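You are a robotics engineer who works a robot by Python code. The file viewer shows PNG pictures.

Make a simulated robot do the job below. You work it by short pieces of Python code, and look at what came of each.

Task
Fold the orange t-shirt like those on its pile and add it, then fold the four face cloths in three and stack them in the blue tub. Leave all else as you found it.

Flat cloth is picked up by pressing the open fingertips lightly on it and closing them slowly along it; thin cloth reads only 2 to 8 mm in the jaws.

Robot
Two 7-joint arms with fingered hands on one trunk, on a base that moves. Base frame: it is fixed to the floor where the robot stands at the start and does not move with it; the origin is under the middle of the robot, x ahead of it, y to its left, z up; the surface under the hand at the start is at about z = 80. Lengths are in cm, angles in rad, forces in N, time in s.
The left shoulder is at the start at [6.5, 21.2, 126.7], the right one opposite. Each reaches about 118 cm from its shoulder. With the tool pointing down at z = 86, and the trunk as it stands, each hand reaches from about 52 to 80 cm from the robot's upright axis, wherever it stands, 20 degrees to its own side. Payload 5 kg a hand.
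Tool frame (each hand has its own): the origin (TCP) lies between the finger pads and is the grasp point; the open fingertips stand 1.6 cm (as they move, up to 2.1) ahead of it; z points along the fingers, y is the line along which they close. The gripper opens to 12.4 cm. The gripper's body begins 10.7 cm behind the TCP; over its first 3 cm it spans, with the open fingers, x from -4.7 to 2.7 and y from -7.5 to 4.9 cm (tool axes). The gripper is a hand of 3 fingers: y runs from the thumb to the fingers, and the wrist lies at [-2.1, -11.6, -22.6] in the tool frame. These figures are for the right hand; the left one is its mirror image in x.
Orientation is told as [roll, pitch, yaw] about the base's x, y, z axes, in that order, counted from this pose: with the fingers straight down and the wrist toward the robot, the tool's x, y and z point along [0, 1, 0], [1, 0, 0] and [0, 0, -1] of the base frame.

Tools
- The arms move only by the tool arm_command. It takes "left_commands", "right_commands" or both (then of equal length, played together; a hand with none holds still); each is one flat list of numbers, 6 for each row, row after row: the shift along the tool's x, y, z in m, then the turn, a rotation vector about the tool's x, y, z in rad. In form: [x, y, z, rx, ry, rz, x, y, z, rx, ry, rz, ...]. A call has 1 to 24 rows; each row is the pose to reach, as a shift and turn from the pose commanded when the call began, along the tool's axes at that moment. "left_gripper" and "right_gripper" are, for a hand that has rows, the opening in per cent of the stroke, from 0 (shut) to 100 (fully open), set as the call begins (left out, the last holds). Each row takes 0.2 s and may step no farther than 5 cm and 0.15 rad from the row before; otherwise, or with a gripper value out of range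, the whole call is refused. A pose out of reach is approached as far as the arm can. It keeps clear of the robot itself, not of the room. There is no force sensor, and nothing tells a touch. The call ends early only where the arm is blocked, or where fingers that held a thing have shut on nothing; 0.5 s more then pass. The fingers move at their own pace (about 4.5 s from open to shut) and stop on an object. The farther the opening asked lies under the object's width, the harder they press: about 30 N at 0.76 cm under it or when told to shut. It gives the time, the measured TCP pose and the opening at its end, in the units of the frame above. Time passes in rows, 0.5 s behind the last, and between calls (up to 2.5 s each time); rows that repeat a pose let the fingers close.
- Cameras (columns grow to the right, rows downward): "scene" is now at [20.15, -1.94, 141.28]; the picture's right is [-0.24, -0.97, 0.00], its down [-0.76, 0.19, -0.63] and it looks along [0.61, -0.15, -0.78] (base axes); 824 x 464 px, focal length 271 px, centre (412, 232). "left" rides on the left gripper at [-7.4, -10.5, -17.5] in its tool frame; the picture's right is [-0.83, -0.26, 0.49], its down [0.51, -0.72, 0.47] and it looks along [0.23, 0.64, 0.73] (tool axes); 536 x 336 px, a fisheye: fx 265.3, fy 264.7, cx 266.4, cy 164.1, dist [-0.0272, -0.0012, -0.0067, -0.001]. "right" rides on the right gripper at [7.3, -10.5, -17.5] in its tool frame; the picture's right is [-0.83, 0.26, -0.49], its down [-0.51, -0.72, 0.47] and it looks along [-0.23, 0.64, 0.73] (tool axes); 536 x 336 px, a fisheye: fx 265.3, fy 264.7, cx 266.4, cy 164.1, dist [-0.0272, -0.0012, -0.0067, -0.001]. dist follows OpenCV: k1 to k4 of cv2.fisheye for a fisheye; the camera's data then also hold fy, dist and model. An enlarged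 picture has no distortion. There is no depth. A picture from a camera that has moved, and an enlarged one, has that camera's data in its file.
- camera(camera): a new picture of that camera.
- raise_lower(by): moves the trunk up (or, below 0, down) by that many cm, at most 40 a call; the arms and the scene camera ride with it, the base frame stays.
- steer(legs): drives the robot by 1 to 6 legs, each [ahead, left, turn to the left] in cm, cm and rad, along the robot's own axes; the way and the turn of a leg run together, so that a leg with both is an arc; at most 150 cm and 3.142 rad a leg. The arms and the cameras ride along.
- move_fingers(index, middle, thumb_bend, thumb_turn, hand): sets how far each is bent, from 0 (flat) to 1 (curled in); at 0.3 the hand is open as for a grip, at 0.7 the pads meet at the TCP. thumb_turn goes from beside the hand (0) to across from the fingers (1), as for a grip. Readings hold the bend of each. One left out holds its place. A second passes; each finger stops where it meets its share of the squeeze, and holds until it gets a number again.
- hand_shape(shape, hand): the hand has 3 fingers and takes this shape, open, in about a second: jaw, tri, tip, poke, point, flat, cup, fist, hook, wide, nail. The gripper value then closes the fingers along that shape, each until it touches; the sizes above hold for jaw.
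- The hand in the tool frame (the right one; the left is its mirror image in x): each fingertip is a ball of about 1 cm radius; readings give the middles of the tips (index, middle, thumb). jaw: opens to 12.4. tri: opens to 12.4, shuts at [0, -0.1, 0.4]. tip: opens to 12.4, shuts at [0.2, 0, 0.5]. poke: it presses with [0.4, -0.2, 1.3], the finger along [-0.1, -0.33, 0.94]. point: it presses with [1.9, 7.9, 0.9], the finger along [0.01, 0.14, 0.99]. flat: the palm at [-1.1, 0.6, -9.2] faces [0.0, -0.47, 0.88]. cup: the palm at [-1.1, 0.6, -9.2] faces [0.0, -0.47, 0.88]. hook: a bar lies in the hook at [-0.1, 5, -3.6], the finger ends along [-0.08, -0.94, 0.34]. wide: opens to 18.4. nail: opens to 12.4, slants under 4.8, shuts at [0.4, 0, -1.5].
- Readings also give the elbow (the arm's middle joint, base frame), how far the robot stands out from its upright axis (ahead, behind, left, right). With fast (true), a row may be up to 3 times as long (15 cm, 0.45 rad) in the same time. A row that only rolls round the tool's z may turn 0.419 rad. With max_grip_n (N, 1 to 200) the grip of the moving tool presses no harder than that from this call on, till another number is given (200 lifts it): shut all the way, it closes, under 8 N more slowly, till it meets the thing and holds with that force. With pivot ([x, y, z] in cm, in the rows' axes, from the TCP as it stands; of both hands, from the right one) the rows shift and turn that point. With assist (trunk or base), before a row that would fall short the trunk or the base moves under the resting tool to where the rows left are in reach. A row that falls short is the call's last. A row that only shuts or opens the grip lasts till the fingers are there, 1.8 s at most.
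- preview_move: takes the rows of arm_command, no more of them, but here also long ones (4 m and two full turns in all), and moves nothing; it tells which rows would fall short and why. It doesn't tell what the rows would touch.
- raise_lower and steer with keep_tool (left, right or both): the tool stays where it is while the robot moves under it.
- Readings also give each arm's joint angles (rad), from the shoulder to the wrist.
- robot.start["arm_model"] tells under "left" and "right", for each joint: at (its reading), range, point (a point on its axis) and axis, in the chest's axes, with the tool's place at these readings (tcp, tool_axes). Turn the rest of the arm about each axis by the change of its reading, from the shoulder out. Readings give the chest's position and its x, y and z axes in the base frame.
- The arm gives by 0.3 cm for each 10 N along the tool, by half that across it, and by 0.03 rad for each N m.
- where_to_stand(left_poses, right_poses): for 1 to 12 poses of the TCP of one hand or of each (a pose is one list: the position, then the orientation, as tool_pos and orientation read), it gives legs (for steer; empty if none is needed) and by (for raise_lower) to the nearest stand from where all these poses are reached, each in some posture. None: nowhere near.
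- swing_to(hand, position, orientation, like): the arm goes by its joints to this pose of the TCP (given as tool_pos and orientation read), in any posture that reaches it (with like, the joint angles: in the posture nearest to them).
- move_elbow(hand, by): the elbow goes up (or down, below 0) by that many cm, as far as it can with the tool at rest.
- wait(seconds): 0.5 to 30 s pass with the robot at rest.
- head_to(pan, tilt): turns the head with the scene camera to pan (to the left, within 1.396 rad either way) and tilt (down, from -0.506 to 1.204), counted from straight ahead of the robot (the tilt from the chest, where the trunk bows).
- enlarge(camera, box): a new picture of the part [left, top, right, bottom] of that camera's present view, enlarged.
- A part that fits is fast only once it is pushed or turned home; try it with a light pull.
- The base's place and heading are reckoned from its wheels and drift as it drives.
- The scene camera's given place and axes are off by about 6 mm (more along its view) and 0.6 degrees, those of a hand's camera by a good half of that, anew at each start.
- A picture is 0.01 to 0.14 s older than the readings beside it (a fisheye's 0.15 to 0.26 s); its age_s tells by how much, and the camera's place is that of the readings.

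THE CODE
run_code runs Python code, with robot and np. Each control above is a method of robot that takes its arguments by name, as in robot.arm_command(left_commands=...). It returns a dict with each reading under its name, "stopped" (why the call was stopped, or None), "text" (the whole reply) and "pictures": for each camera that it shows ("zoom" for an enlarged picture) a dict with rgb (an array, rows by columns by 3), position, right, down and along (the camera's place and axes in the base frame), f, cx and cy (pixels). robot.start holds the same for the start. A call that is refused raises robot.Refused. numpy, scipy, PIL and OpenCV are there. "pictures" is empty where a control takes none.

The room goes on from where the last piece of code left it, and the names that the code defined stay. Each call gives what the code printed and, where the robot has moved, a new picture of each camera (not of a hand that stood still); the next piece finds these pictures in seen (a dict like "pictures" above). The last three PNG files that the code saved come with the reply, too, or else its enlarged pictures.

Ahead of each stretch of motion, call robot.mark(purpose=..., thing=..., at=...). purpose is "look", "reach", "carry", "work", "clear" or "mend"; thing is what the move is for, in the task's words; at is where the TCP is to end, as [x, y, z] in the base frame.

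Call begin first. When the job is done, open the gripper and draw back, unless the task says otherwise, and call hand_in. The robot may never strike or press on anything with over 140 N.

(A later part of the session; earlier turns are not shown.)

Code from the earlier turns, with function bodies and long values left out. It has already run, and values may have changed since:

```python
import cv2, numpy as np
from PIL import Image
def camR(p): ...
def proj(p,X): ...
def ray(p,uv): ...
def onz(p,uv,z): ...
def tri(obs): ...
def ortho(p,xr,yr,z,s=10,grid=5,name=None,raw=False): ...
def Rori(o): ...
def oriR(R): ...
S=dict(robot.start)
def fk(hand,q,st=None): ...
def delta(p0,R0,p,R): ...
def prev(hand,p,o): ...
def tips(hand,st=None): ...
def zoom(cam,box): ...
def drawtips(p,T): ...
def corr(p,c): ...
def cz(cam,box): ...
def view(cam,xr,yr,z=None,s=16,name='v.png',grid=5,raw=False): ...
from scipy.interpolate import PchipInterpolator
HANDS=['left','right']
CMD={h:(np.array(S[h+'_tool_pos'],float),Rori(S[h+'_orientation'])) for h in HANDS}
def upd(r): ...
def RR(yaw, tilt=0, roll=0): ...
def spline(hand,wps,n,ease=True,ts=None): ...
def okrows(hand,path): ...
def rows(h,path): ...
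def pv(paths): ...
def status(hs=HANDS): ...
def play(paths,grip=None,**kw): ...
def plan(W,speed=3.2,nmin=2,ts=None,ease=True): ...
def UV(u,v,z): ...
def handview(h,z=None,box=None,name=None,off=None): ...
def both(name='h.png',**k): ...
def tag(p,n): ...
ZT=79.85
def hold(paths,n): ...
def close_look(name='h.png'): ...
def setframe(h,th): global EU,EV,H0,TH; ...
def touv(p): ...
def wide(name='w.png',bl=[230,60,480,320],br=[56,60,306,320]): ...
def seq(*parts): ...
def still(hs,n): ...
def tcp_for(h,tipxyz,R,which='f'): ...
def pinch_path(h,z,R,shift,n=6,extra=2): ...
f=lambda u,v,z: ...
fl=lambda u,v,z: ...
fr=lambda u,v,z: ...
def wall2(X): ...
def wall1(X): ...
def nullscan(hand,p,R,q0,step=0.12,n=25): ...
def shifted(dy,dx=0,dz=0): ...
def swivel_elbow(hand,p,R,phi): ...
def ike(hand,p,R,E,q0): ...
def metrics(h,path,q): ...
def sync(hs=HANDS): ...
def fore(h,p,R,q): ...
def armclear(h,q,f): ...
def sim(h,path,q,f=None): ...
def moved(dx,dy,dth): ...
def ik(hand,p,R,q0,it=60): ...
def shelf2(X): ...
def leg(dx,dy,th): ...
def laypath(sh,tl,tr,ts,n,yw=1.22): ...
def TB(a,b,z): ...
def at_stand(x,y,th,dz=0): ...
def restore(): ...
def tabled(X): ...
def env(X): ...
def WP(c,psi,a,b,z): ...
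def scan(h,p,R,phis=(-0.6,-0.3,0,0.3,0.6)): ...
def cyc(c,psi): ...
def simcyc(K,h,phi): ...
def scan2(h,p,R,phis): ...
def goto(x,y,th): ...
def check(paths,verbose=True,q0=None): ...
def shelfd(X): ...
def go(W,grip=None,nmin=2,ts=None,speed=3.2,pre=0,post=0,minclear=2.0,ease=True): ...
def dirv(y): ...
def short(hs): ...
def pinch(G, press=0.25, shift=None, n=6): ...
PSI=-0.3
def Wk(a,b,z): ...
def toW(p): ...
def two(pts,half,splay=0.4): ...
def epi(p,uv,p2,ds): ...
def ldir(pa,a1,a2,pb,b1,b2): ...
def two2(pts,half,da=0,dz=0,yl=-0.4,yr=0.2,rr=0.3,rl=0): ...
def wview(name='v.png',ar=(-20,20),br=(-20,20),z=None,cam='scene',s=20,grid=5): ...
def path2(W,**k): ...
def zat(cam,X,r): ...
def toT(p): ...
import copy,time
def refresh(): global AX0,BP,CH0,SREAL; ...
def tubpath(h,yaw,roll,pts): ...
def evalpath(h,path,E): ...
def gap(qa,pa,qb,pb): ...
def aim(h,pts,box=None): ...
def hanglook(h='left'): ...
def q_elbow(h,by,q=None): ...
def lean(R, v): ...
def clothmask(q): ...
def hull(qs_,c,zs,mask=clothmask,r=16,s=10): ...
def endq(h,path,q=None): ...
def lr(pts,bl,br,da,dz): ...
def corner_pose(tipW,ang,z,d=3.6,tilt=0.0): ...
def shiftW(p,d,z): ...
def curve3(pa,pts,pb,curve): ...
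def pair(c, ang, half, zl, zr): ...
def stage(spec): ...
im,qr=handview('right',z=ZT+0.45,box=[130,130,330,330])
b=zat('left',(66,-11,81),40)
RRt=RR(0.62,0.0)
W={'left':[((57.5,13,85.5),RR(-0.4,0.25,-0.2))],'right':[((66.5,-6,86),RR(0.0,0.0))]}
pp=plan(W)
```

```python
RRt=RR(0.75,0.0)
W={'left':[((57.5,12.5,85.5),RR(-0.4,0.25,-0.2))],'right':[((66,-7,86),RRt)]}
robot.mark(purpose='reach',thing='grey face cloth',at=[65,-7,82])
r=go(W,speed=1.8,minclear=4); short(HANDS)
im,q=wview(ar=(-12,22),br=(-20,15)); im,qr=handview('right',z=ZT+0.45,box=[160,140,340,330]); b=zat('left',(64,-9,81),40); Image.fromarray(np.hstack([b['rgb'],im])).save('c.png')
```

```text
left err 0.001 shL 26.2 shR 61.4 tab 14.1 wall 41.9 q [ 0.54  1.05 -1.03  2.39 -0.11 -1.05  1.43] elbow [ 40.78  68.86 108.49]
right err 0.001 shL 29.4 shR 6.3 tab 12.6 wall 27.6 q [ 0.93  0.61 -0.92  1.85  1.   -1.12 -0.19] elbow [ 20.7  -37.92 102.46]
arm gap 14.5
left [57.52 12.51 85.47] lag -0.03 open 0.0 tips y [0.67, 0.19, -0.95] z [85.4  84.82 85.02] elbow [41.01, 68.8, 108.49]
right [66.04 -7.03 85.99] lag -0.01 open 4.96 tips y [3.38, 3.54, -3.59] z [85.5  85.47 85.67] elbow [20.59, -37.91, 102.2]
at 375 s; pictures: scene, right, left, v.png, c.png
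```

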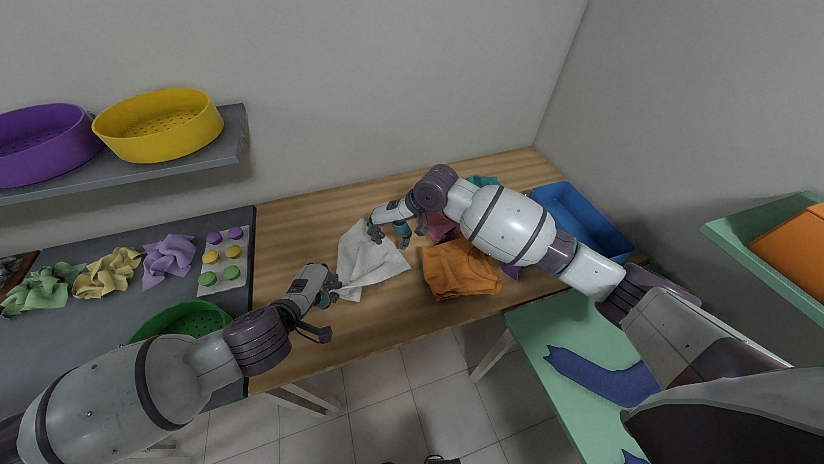

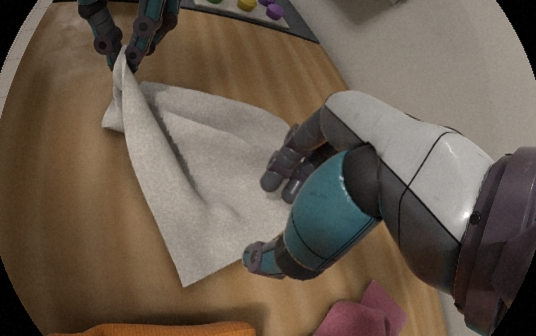

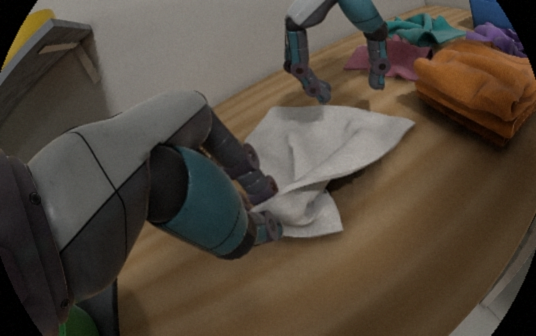

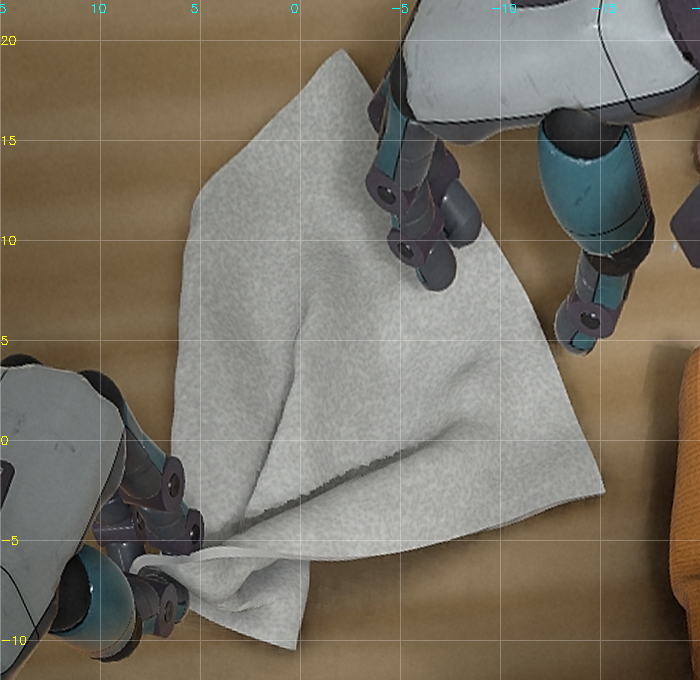

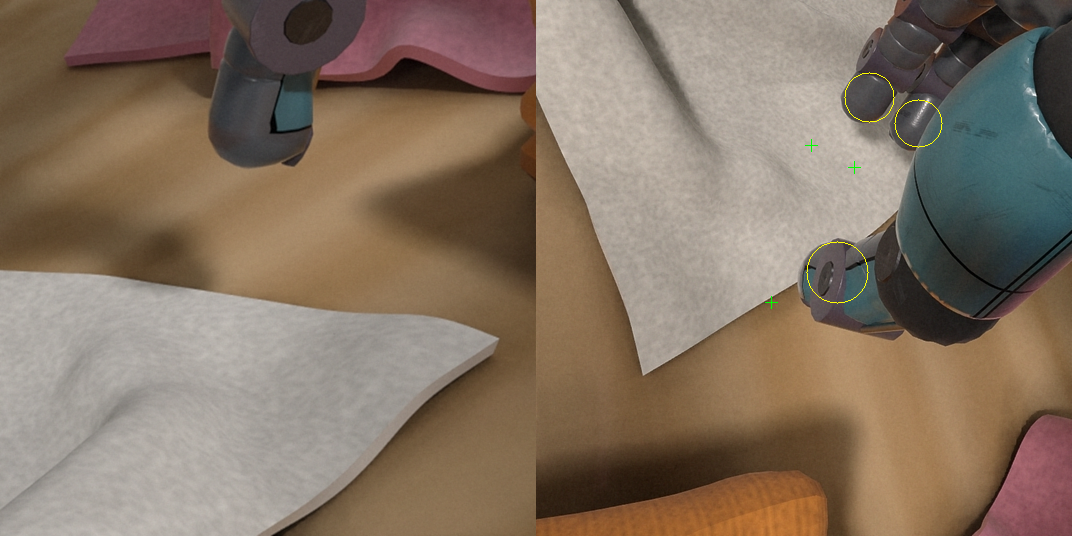

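```python
tipC=onz(qr,(643-536,373),ZT+0.45); print(tipC,toW(tipC))
qq=cz('right',[120,230,330,336]); Image.fromarray(qq['rgb']).save('c.png')
for uv in ((0,517),(130,497),(240,471),(288,490)): print([onz(qr,uv,z).round(1) for z in (85,86.5)])
qs=cz('scene',[390,220,470,310]); Image.fromarray(qs['rgb']).save('a.png')
```

```text
[58.3  -9.59 80.3 ] [ -2.38 -14.97]
[array([ 54.2, -11.1,  85. ]), array([ 54.1, -11. ,  86.5])]
[array([ 56.8, -12.3,  85. ]), array([ 56.5, -12. ,  86.5])]
[array([ 59.6, -13.3,  85. ]), array([ 59. , -12.9,  86.5])]
[array([ 60.6, -14.4,  85. ]), array([ 60. , -14. ,  86.5])]
at 375 s; pictures: c.png, a.png
```

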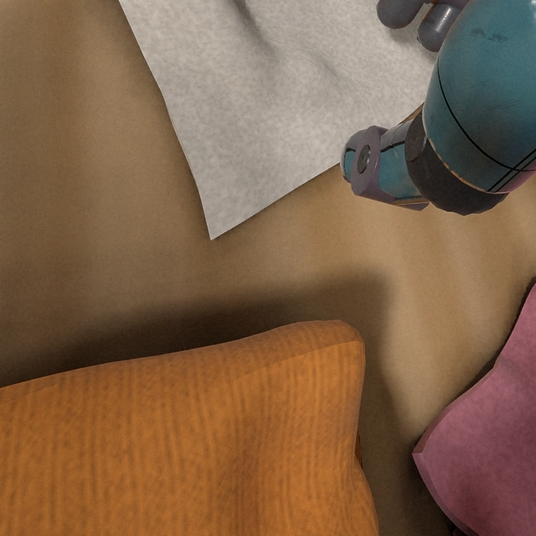

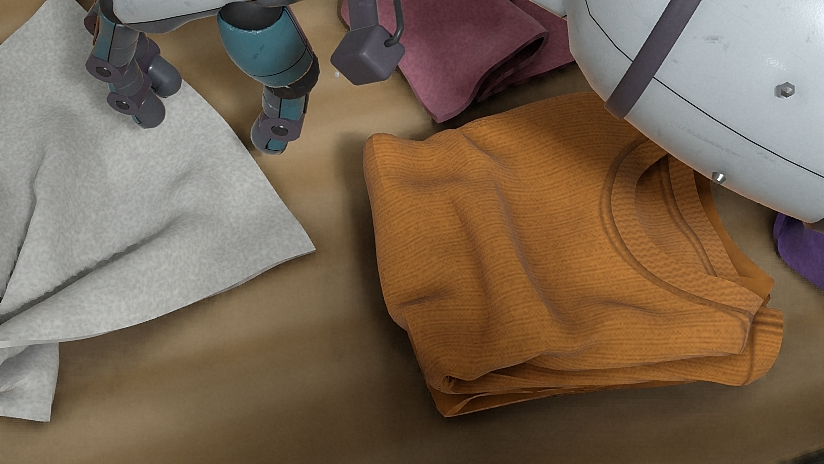

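```python
RRt=RR(0.72,0.0); d2=RRt[:2,1]
th=tipC[:2]+1.05*dirv(0.81); p=np.r_[th+3.59*d2,81.78]
r=go({'right':[(p+[0,0,2.0],RRt),(p,RRt)]},nmin=6,minclear=3); short(['right'])
lag=S['right_tool_pos'][2]-CMD['right'][0][2]; z=p[2]+(lag-0.38 if lag>0.1 else -0.35)
pl=CMD['left'][0]; n=8
pp={'right':pinch_path('right',z,RRt,0.5*d2,n=n,extra=2),'left':[(pl+np.array([0,-1.6,-0.8])*min(1,(i+1)/5),CMD['left'][1]) for i in range(n+2)]}
r=play(pp,grip={'right':0}); short(HANDS); close_look()
a=zat('left',S['right_tool_pos'],35); Image.fromarray(a['rgb']).save('c.png'); print(np.linalg.norm(np.array(S['left_tool_pos'])-S['right_tool_pos']))
```

```text
right err 0.000 shL 29.9 shR 6.1 tab 12.2 wall 28.1 q [ 0.83  0.65 -0.93  1.91  0.91 -1.07 -0.14] elbow [ 16.4  -38.16 100.74]
right [61.71 -6.44 82.08] lag 0.30 open 4.96 tips y [3.38, 3.38, -3.59] z [81.6  81.59 81.74] elbow [16.3, -38.21, 100.7]
left [57.5  10.94 84.71] lag 0.01 open 0.0 tips y [0.67, 0.19, -0.95] z [84.64 84.06 84.26] elbow [41.11, 67.28, 106.7]
right [62.17 -6.01 82.13] lag 0.43 open 0.0 tips y [0.77, 0.83, -1.34] z [81.59 81.61 81.66] elbow [16.7, -37.89, 100.6]
17.76985649913921
at 379 s; pictures: scene, right, left, h.png, c.png
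```

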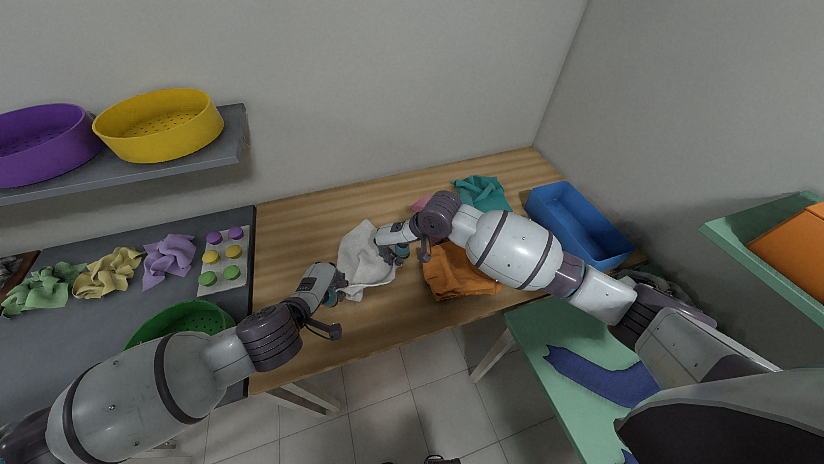

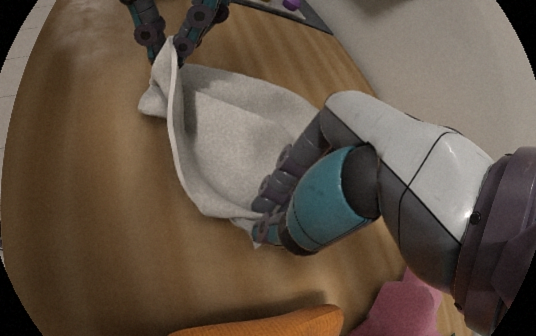

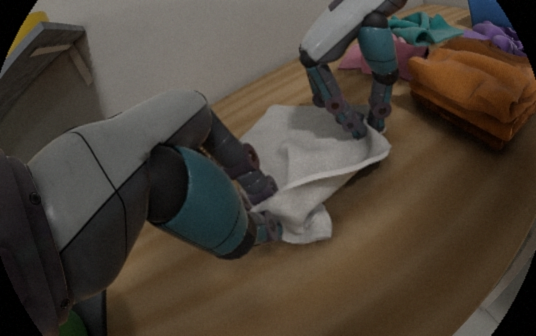

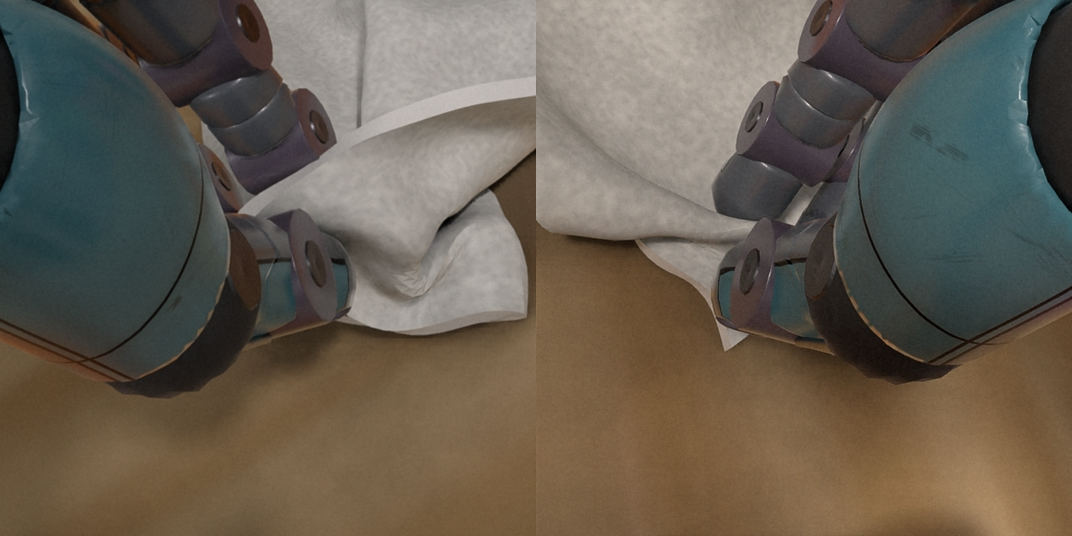

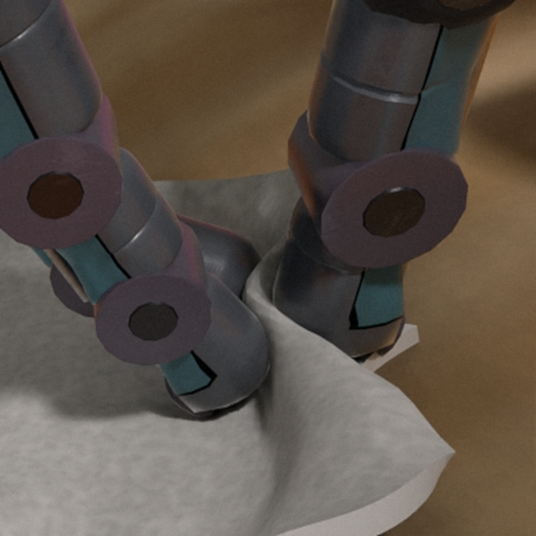

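```python
W={'left':[((60,12,89),RR(-0.42,0.22,-0.15)),((68,11.5,100),RR(-0.45,0.22,-0.08)),(Wk(8,9.0,113),RR(PSI-0.2,0.3,-0.05))],
   'right':[((62.8,-6.0,87),RR(0.55,0.03,0.03)),((66.5,-7.0,99.5),RR(0.2,0.15,0.1)),(Wk(8,-10.0,113),RR(PSI+0.15,0.3,0.15))]}
pp=plan(W,speed=2.6); print([round(float(np.linalg.norm(a[0]-b[0])),1) for a,b in zip(pp['left'],pp['right'])])
robot.mark(purpose='carry',thing='grey face cloth',at=list(TB(-9.5,0,113)))
r=go(W,speed=2.6,minclear=3.5,post=1); short(HANDS)
qs=cz('scene',[280,130,450,290]); Image.fromarray(qs['rgb']).save('a.png'); wide()
```

```text
[18.1, 18.3, 18.4, 18.2, 18.2, 18.4, 18.6, 18.7, 18.8, 18.9, 18.9, 19.0, 19.0]
left err 0.001 shL 8.6 shR 67.1 tab 17.6 wall 24.7 q [ 1.17  1.01 -0.84  2.3   0.64 -1.29  0.98] elbow [ 53.89  63.25 117.93]
right err 0.001 shL 27.2 shR 7.3 tab 12.1 wall 27.5 q [ 1.01  0.47 -0.65  2.22  0.43 -1.55  0.78] elbow [ 26.57 -34.6  102.79]
arm gap 7.3
left [ 75.29  10.25 113.  ] lag 0.00 open 0.0 tips y [0.67, 0.19, -0.91] z [112.8  112.59 112.33] elbow [53.8, 63.29, 117.91]
right [ 69.59  -7.9  113.06] lag 0.06 open 0.0 tips y [0.76, 0.91, -1.19] z [112.89 112.61 112.28] elbow [26.48, -34.7, 103.0]
at 383 s; pictures: scene, right, left, a.png, w.png
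```

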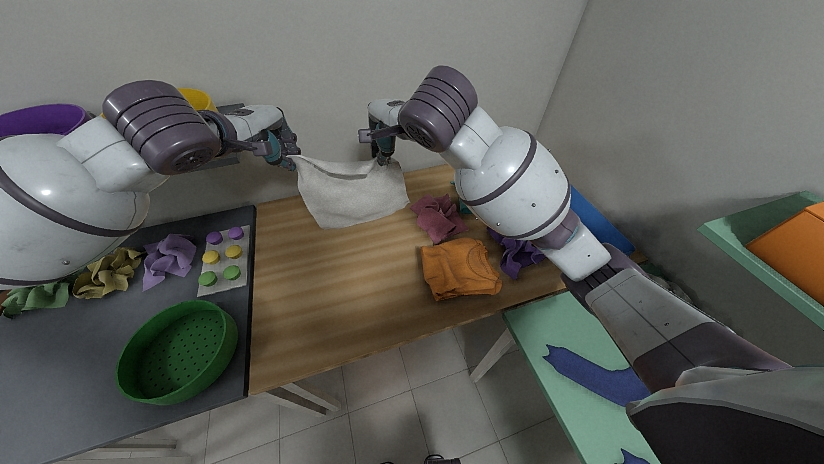

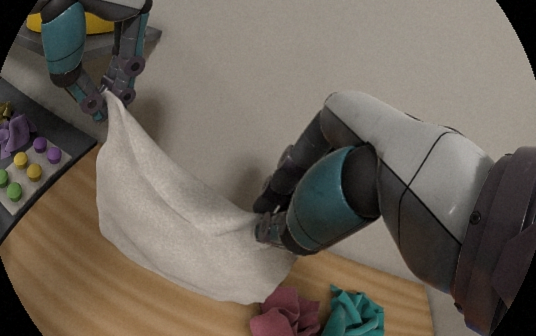

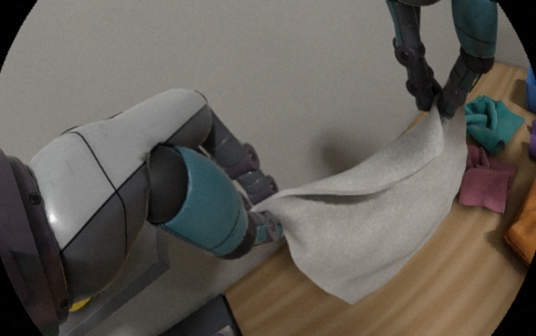

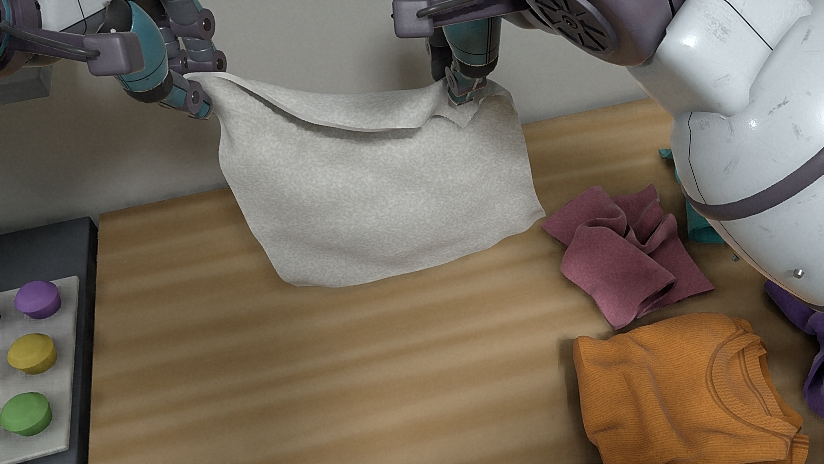

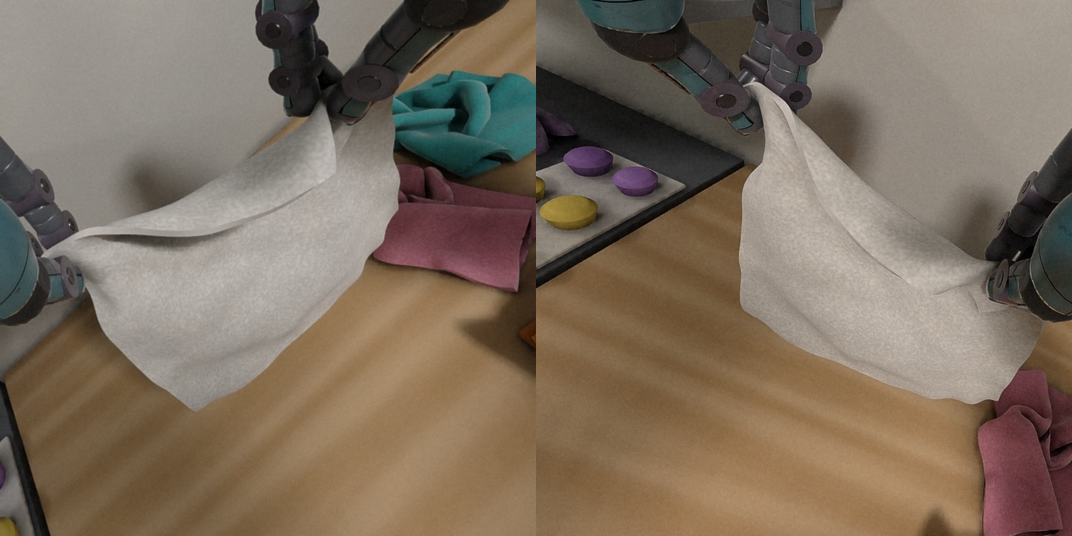

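```python
ql=cz('left',[230,60,480,320]); qr=cz('right',[56,60,306,320])
for nm,o in (('RB',[(qs,(545,216)),(qr,(998-536,400))]),('LB',[(qs,(284,282)),(ql,(196,411))])):
    X,e=tri(o); print(nm,X,toW(X),e)
def rod(paths,c,muf,muc,T,floor=80.2,L=26.,grip=2.6,N=35,dt=2e-4,snaps=8,release=None,walls=(6.2,89.5)):
    # paths: list of f(t)->(b,z); batch over paths/params
    Bn=len(paths); ds=L/(N-1); m=ds/981; ig=int(round(grip/ds)); th=0.45
    c=np.broadcast_to(np.array(c,float),(Bn,))[:,None]; muf=np.broadcast_to(np.array(muf,float),(Bn,))[:,None]; muc=np.broadcast_to(np.array(muc,float),(Bn,))[:,None]; fl=np.broadcast_to(np.array(floor,float),(Bn,))[:,None]
    ts=np.arange(0,T,dt); H=np.array([f(ts) for f in paths]); H=H[...,0]+1j*H[...,1]
    x=H[:,:1]-1j*(np.arange(N)-ig)*ds; v=np.zeros_like(x); out=[]; bi=np.arange(Bn)[:,None]; I=np.arange(N)
    far=np.abs(I[:,None]-(I[None,:-1]+0.5))<2.2; sn=set((np.linspace(0,len(ts)-1,snaps)).astype(int))
    def fr(n,fn,vr,mu): vt=(vr*np.conj(1j*n)).real; return n*fn-1j*n*mu*fn*vt/np.sqrt(vt*vt+0.25)
    for k,t in enumerate(ts):
        e=np.diff(x,axis=1); l=np.abs(e); u=e/l; F=np.zeros_like(x)-1j*ds-v*m*6
        fs=(900*(l-ds)+0.15*(np.diff(v,axis=1)*np.conj(u)).real)*u; F[:,:-1]+=fs; F[:,1:]-=fs
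        M=c**3*np.angle(u[:,1:]/u[:,:-1])/ds; g1=1j*u[:,:-1]/l[:,:-1]*M; g2=1j*u[:,1:]/l[:,1:]*M
        F[:,:-2]-=g1; F[:,1:-1]+=g1+g2; F[:,2:]-=g2
        F+=fr(1j,200*np.maximum(fl+th/2-x.imag,0),v,muf)
        if walls:
          for s in(1,-1):
            d=x-(s*(walls[0]+0.2)+1j*np.minimum(x.imag,walls[1])); a=np.abs(d)+1e-9; F+=fr(d/a,200*np.maximum(0.2+th/2-a,0),v,0.3)
        if k%25==0:
            D=np.abs(x[:,:,None]-(x[:,None,:-1]+x[:,None,1:])/2); D[:,far]=99; j=D.argmin(2)
        a0=x[bi,j]; ee=e[bi,j]; s_=np.clip(((x-a0)*np.conj(ee)).real/np.abs(ee)**2,0,1); d=x-a0-s_*ee; a=np.abs(d)+1e-9; fn=100*np.maximum(th-a,0)
        if fn.any():
            f=fr(d/a,fn,v-v[bi,j],muc); F+=f; np.add.at(F,(bi+0*j,j),-f*(1-s_)); np.add.at(F,(bi+0*j,j+1),-f*s_)
        v+=F/m*dt; x=x+v*dt
        if release is None or t<release:
            x[:,ig]=H[:,k]; v[:,ig]=0
        if k in sn: out.append(x.copy())
    return np.array(out),ds
def hp(pts,T):
    P=np.array(pts,float); t=np.r_[0,np.cumsum(np.linalg.norm(np.diff(P,axis=0),axis=1))]; f=PchipInterpolator(t/t[-1]*T,P); return lambda ts:f(np.clip(ts,0,T))
def draw(out,name='c.png',s=9,labels=None):
    rows_=[]
    for b in range(out.shape[1]):
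        ims=[]
        for k in range(out.shape[0]):
            im=np.full((int(24*s),int(18*s),3),255,np.uint8); P=lambda z:(int((9-z.real)*s*16),int((103-z.imag)*s*16))
            cv2.polylines(im,[np.array([P(z) for z in(6.3+89.5j,6.3+80.2j,-6.3+80.2j,-6.3+89.5j)])],False,(0,0,255),1,16,4)
            cv2.polylines(im,[np.array([P(z) for z in out[k,b]])],False,(0,0,0),3,16,4); ims.append(im)
        if labels: cv2.putText(ims[0],labels[b],(2,12),0,0.38,(200,0,0),1)
        rows_.append(np.hstack(ims))
    Image.fromarray(np.vstack(rows_)).save(name)
t0=time.time()
P1=[(3,106),(2,103),(-1.5,99.5),(-4,95),(-1,92.5),(4,90),(6,88),(3.5,86.5),(0,85)]
cs=[1.0,1.3,1.6,1.3]; mf=[0.3,0.3,0.3,0.7]
out,ds=rod([hp(P1,3.5)]*4,cs,mf,0.7,4.5,snaps=10,release=3.8); draw(out,labels=[str(x) for x in zip(cs,mf)]); print(time.time()-t0)
```

```text
RB [ 71.3  -16.47  92.06] [ 12.06 -17.69] [0.19, 0.19]
LB [72.66  9.61 94.12] [5.66 7.63] [0.03, 0.03]
3.4976487159729004
at 385 s; pictures: c.png
```

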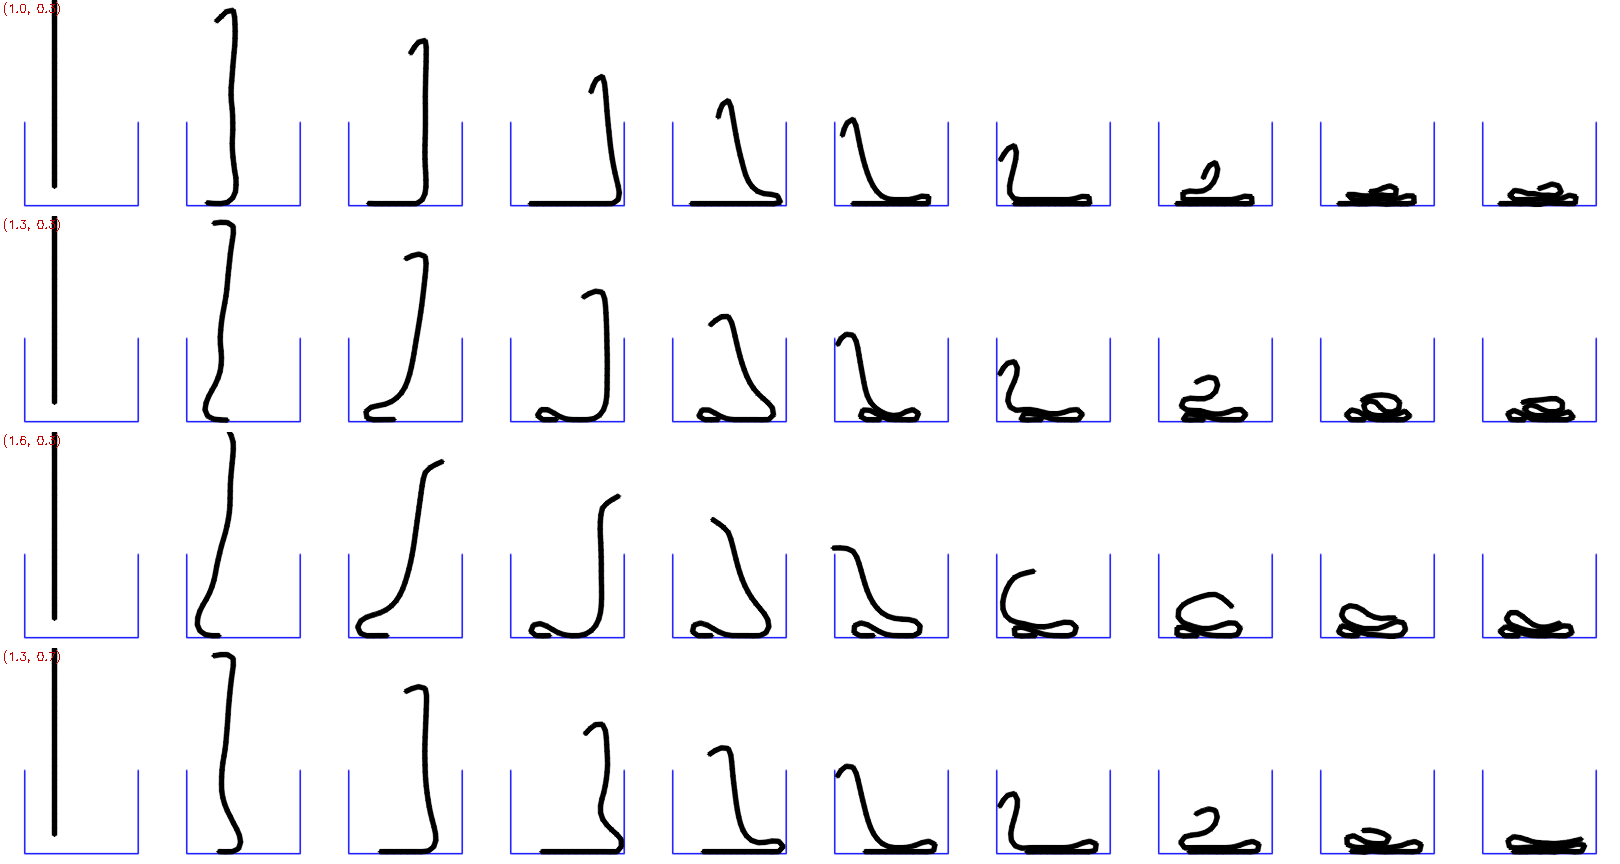

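```python
qs=cz('scene',[280,140,425,245]); ql=cz('left',[235,150,405,320]); qr=cz('right',[80,80,310,320])
Image.fromarray(qs['rgb']).save('a.png'); Image.fromarray(np.hstack([ql['rgb'],qr['rgb']])).save('b.png')
```

```text
at 386 s; pictures: a.png, b.png
```

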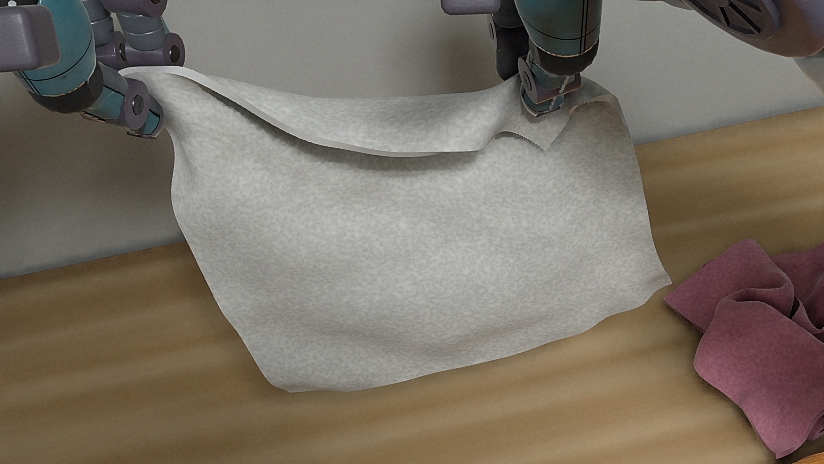

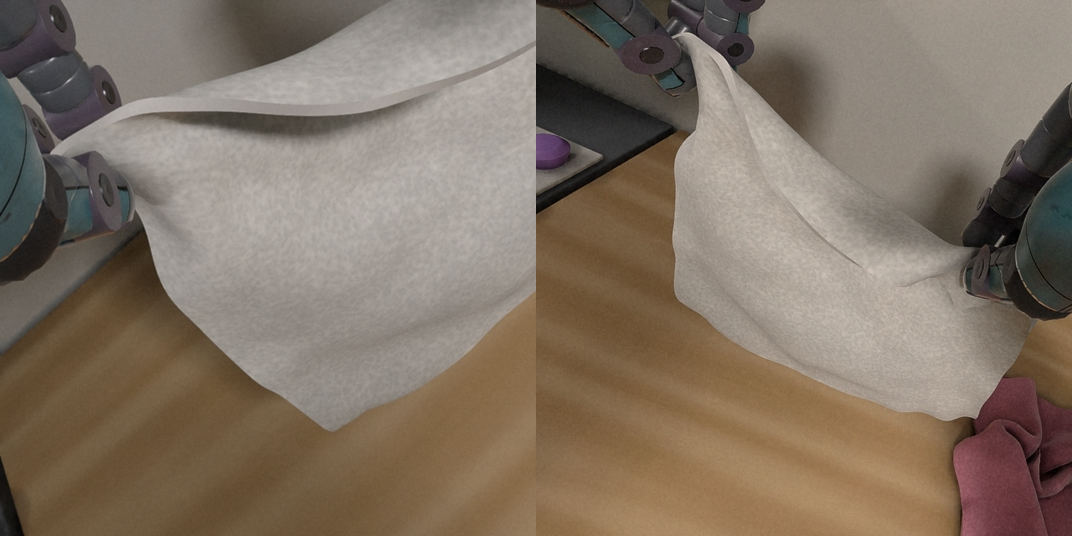

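```python
def pw(X): return np.r_[toW(X),X[2]].round(1)
for o in ([(qs,(288,391)),(ql,(333,431))],[(qs,(288,391)),(qr,(142,297))],[(qs,(275,386)),(qr,(142,297))],[(qs,(670,283)),(qr,(977-536,417))],[(qs,(545,149)),(qr,(968-536,306))]):
    X,e=tri(o); print(pw(X),e)
E=curve3(qs,[(172,140),(172,200),(200,260),(235,325),(265,378)],qr,[(160,90),(160,130),(142,155),(139,220),(136,245),(140,295)]); print([pw(x) for x in E])
E=curve3(qs,[(345,390),(420,376),(500,358),(580,333),(640,305)],qr,[(142,298),(190,340),(230,358),(300,388),(355,410),(395,415),(440,418)]); print([pw(x) for x in E])
```

```text
[ 8.   7.7 90.6] [0.15, 0.15]
[ 7.9  7.9 91.5] [0.59, 0.59]
[ 8.2  8.4 91.3] [0.17, 0.17]
[ 11.2 -17.5  93.1] [0.12, 0.12]
[  7.7 -10.4 108.3] [0.42, 0.42]
(172, 140) [ 76.12   9.7  110.09] [0.02, 0.02] [160. 104.]
(172, 200) [ 77.4   10.87 105.44] [0.02, 0.02] [148. 147.]
(200, 260) [ 76.44  10.72 101.71] [0.01, 0.01] [140. 196.]
(235, 325) [75.46 10.3  97.04] [0.01, 0.01] [136. 251.]
(265, 378) [75.27  9.85 92.11] [0.03, 0.03] [140. 293.]
[array([  8.9,   8.7, 110.1]), array([  9.8,  10.2, 105.4]), array([  8.9,   9.8, 101.7]), array([ 8.1,  9.1, 97. ]), array([ 8.1,  8.6, 92.1])]
(345, 390) [73.76  5.66 90.32] [0.05, 0.05] [184. 334.]
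(420, 376) [72.67  0.97 90.33] [0.0, 0.0] [238. 361.]
(500, 358) [71.67 -4.13 90.48] [0.02, 0.02] [296. 386.]
(580, 333) [70.36 -9.32 91.62] [0.0, 0.0] [358. 410.]
(640, 305) [ 70.71 -13.83  91.79] [0.01, 0.01] [410. 416.]
[array([ 7.9,  4.2, 90.3]), array([ 8.2, -0.6, 90.3]), array([ 8.8, -5.8, 90.5]), array([  9.1, -11.1,  91.6]), array([ 10.7, -15.3,  91.8])]
at 386 s; pictures: none, as the robot has not moved
```

```python
def zscore(x,ds):
    N=x.shape[1]; s=np.arange(N)*ds/((N-1)*ds); ideal=np.interp(s,[0,1/3,2/3,1],[-1,1,-1,1])*(26/6-0.1)
    e=x.real-ideal; e-=e.mean(1,keepdims=True); return np.sqrt((e**2).mean(1))
def mk(p,dz=0):
    return hp([(5,104.8+dz),(5,104+dz),(p[0],p[1]+dz),(p[2],p[3]+dz),(p[4],p[5]+dz),(p[6],p[7]+dz),(p[8],p[9]+dz),(p[10],p[11]+dz)],5.0)
cases=[(1.1,0.3,-0.7),(1.5,0.3,0.7),(1.3,0.3,0),(1.1,0.75,0.7),(1.5,0.75,-0.7),(1.3,0.75,0)]
def evalP(Ps,cases=cases,snaps=2):
    paths=[mk(p,c[2]) for p in Ps for c in cases]
    out,ds=rod(paths,[c[0] for p in Ps for c in cases],[c[1] for p in Ps for c in cases],0.7,5.9,snaps=snaps,release=5.2,dt=2.5e-4)
    return zscore(out[-1],ds).reshape(len(Ps),-1),out
p0=np.array([-2,100.5,-3.5,95.5,1,92.5,6,89,3,87.5,-1.8,85.3])
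t0=time.time(); sc,out=evalP([p0],snaps=11); print(sc.round(2),time.time()-t0); draw(out,labels=[str(c) for c in cases],s=8)
```

```text
[[1.43 0.97 1.17 1.84 0.06 0.93]] 3.6902952194213867
at 386 s; pictures: c.png
```

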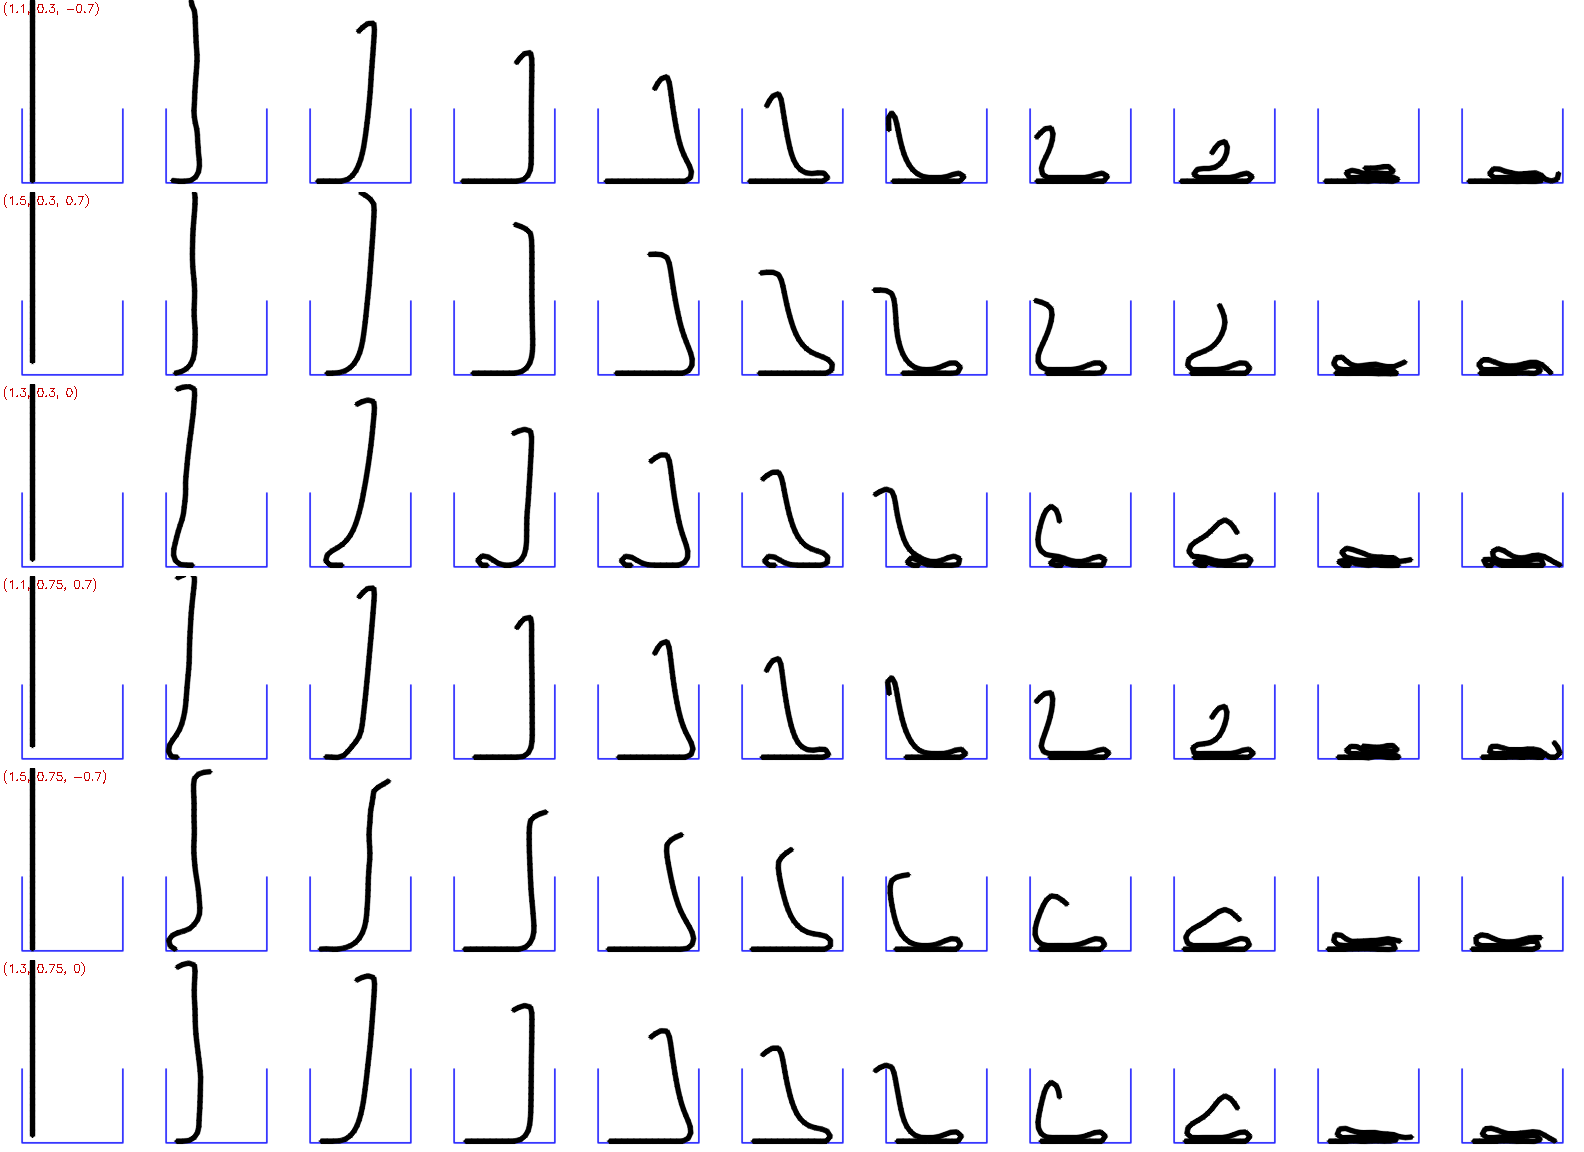

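```python
def toolview(cam,h,name='c.png',s=22,x0=0):
    p0=np.array(S[h+'_tool_pos']); R=Rori(S[h+'_orientation']); q=zat(cam,p0+R@[0,0,-6],75)
    ys=np.arange(10,-12,-1/s); zs=np.arange(-16,4,1/s); Y,Z=np.meshgrid(ys,zs)
    uv=proj(q,p0+np.stack([np.full_like(Y,x0),Y,Z],-1)@R.T).astype(np.float32); im=cv2.remap(np.ascontiguousarray(q['rgb']),uv[...,0],uv[...,1],cv2.INTER_CUBIC); im=np.clip(im*1.5,0,255).astype(np.uint8); im0=im.copy()
    for y in range(-12,11,2): c=int((10-y)*s); cv2.line(im,(c,0),(c,im.shape[0]),(255,255,255),1); cv2.putText(im0,str(y),(c+2,12),0,0.4,(255,255,0),1)
    for z in range(-16,4,2): r_=int((z+16)*s); cv2.line(im,(0,r_),(im.shape[1],r_),(255,255,255),1); cv2.putText(im0,str(z),(0,r_-2),0,0.4,(255,255,0),1)
    return cv2.addWeighted(im,0.25,im0,0.75,0)
Image.fromarray(np.hstack([toolview('left','right',x0=0.5),toolview('right','left',x0=-0.5)])).save('c.png')
```

```text
at 386 s; pictures: c.png
```

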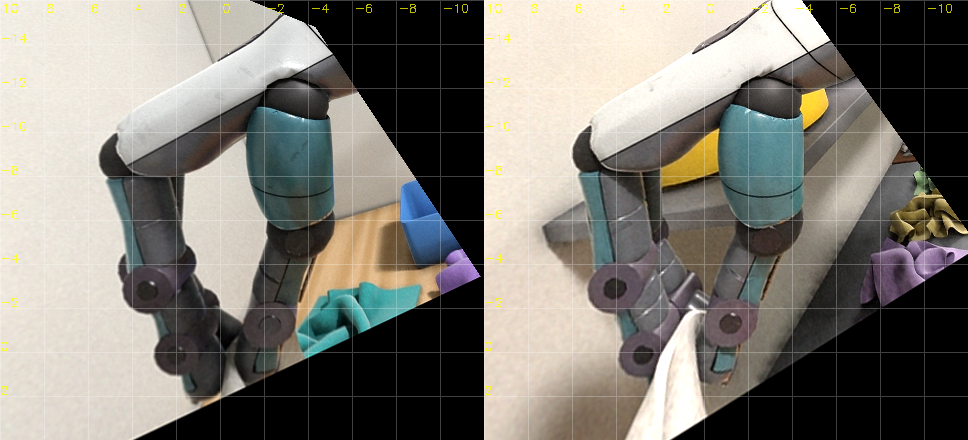

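```python
ZTOUCH=103.65
def mk(p,dz=0):
    pts=[(5,1.5),(5,0.9),(p[0],p[1]),(p[2],p[3]),(p[4],p[5]),(p[6],p[7]),(p[8],p[9]),(p[10],p[11])]
    return hp([(b,ZTOUCH+h+(dz if h>-17 else dz*0.5)) for b,h in pts],5.0)
def evalP(Ps,cases,snaps=2):
    paths=[mk(p,c[2]) for p in Ps for c in cases]
    out,ds=rod(paths,[c[0] for p in Ps for c in cases],[c[1] for p in Ps for c in cases],0.7,5.8,snaps=snaps,release=5.15,dt=2.5e-4,grip=3.06)
    return zscore(out[-1],ds).reshape(len(Ps),-1),out
cases=[(1.1,0.3,-0.7),(1.5,0.3,0.7),(1.3,0.25,0),(1.1,0.45,0.7),(1.5,0.45,-0.7)]
mu=np.array([-2,-2.5,-4,-8.5,-1,-12,3,-16,1.5,-17.8,-1.4,-19.0]); sg=np.array([1,0.5,1,1,1.5,1,0.4,0.8,0.8,0.5,0.3,0.3])
lo=np.array([-5,-4,-7,-12,-5,-15,0,-18,-1,-19,-1.5,-19.3]); hi=np.array([2,-1,0,-5,4,-9,3,-13,3,-15,1,-17])
rng=np.random.default_rng(0); t0=time.time(); hist=[]
def step(n=20):
    global mu,sg
    Ps=np.clip(mu+sg*rng.standard_normal((n,12)),lo,hi); Ps[0]=mu; sc,_=evalP(Ps,cases); m=np.sqrt((sc**2).mean(1)); i=np.argsort(m)[:5]; hist.extend(zip(m,Ps))
    print(m[0].round(2),m[i].round(2),Ps[i[0]].round(1),round(time.time()-t0)); mu=Ps[i].mean(0); sg=0.6*sg+0.4*Ps[i].std(0)
for it in range(3): step()
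```

```text
0.71 [0.71 0.8  0.87 1.05 1.06] [ -2.   -2.5  -4.   -8.5  -1.  -12.    3.  -16.    1.5 -17.8  -1.4 -19. ] 17
0.77 [0.61 0.74 0.77 0.8  0.86] [ -2.8  -2.6  -3.5  -6.2  -1.9 -15.    2.7 -15.2   1.2 -17.6  -1.  -18.8] 32
0.76 [0.61 0.69 0.71 0.75 0.76] [ -2.6  -2.3  -4.4  -8.   -0.6 -12.1   2.4 -15.6   1.1 -17.7  -1.1 -18.9] 47
at 386 s; pictures: none, as the robot has not moved
```

```python
for it in range(3): step()
PZ1=mu.copy(); print(PZ1.round(1))
cs=cases+[(1.3,0.75,0)]
sc,out=evalP([PZ1],cs,snaps=11); print(sc.round(2)); draw(out,labels=[str(c) for c in cs],s=8)
```

```text
0.82 [0.49 0.51 0.7  0.74 0.74] [ -2.8  -2.7  -3.6  -7.4  -2.3 -11.4   2.9 -15.3   2.1 -18.1  -1.1 -18.9] 72
0.69 [0.43 0.58 0.66 0.68 0.69] [ -2.7  -2.6  -3.8  -7.7  -2.2 -11.5   2.3 -15.3   0.5 -18.7  -0.9 -19.2] 87
0.49 [0.49 0.53 0.55 0.56 0.68] [ -2.6  -2.5  -3.6  -7.   -2.5 -11.2   2.7 -15.3   1.2 -18.   -1.  -18.9] 101
[ -2.5  -2.6  -3.7  -7.   -2.2 -11.    2.6 -15.1   1.  -18.1  -0.9 -19. ]
[[0.57 0.42 0.22 0.6  0.74 0.3 ]]
at 386 s; pictures: c.png
```

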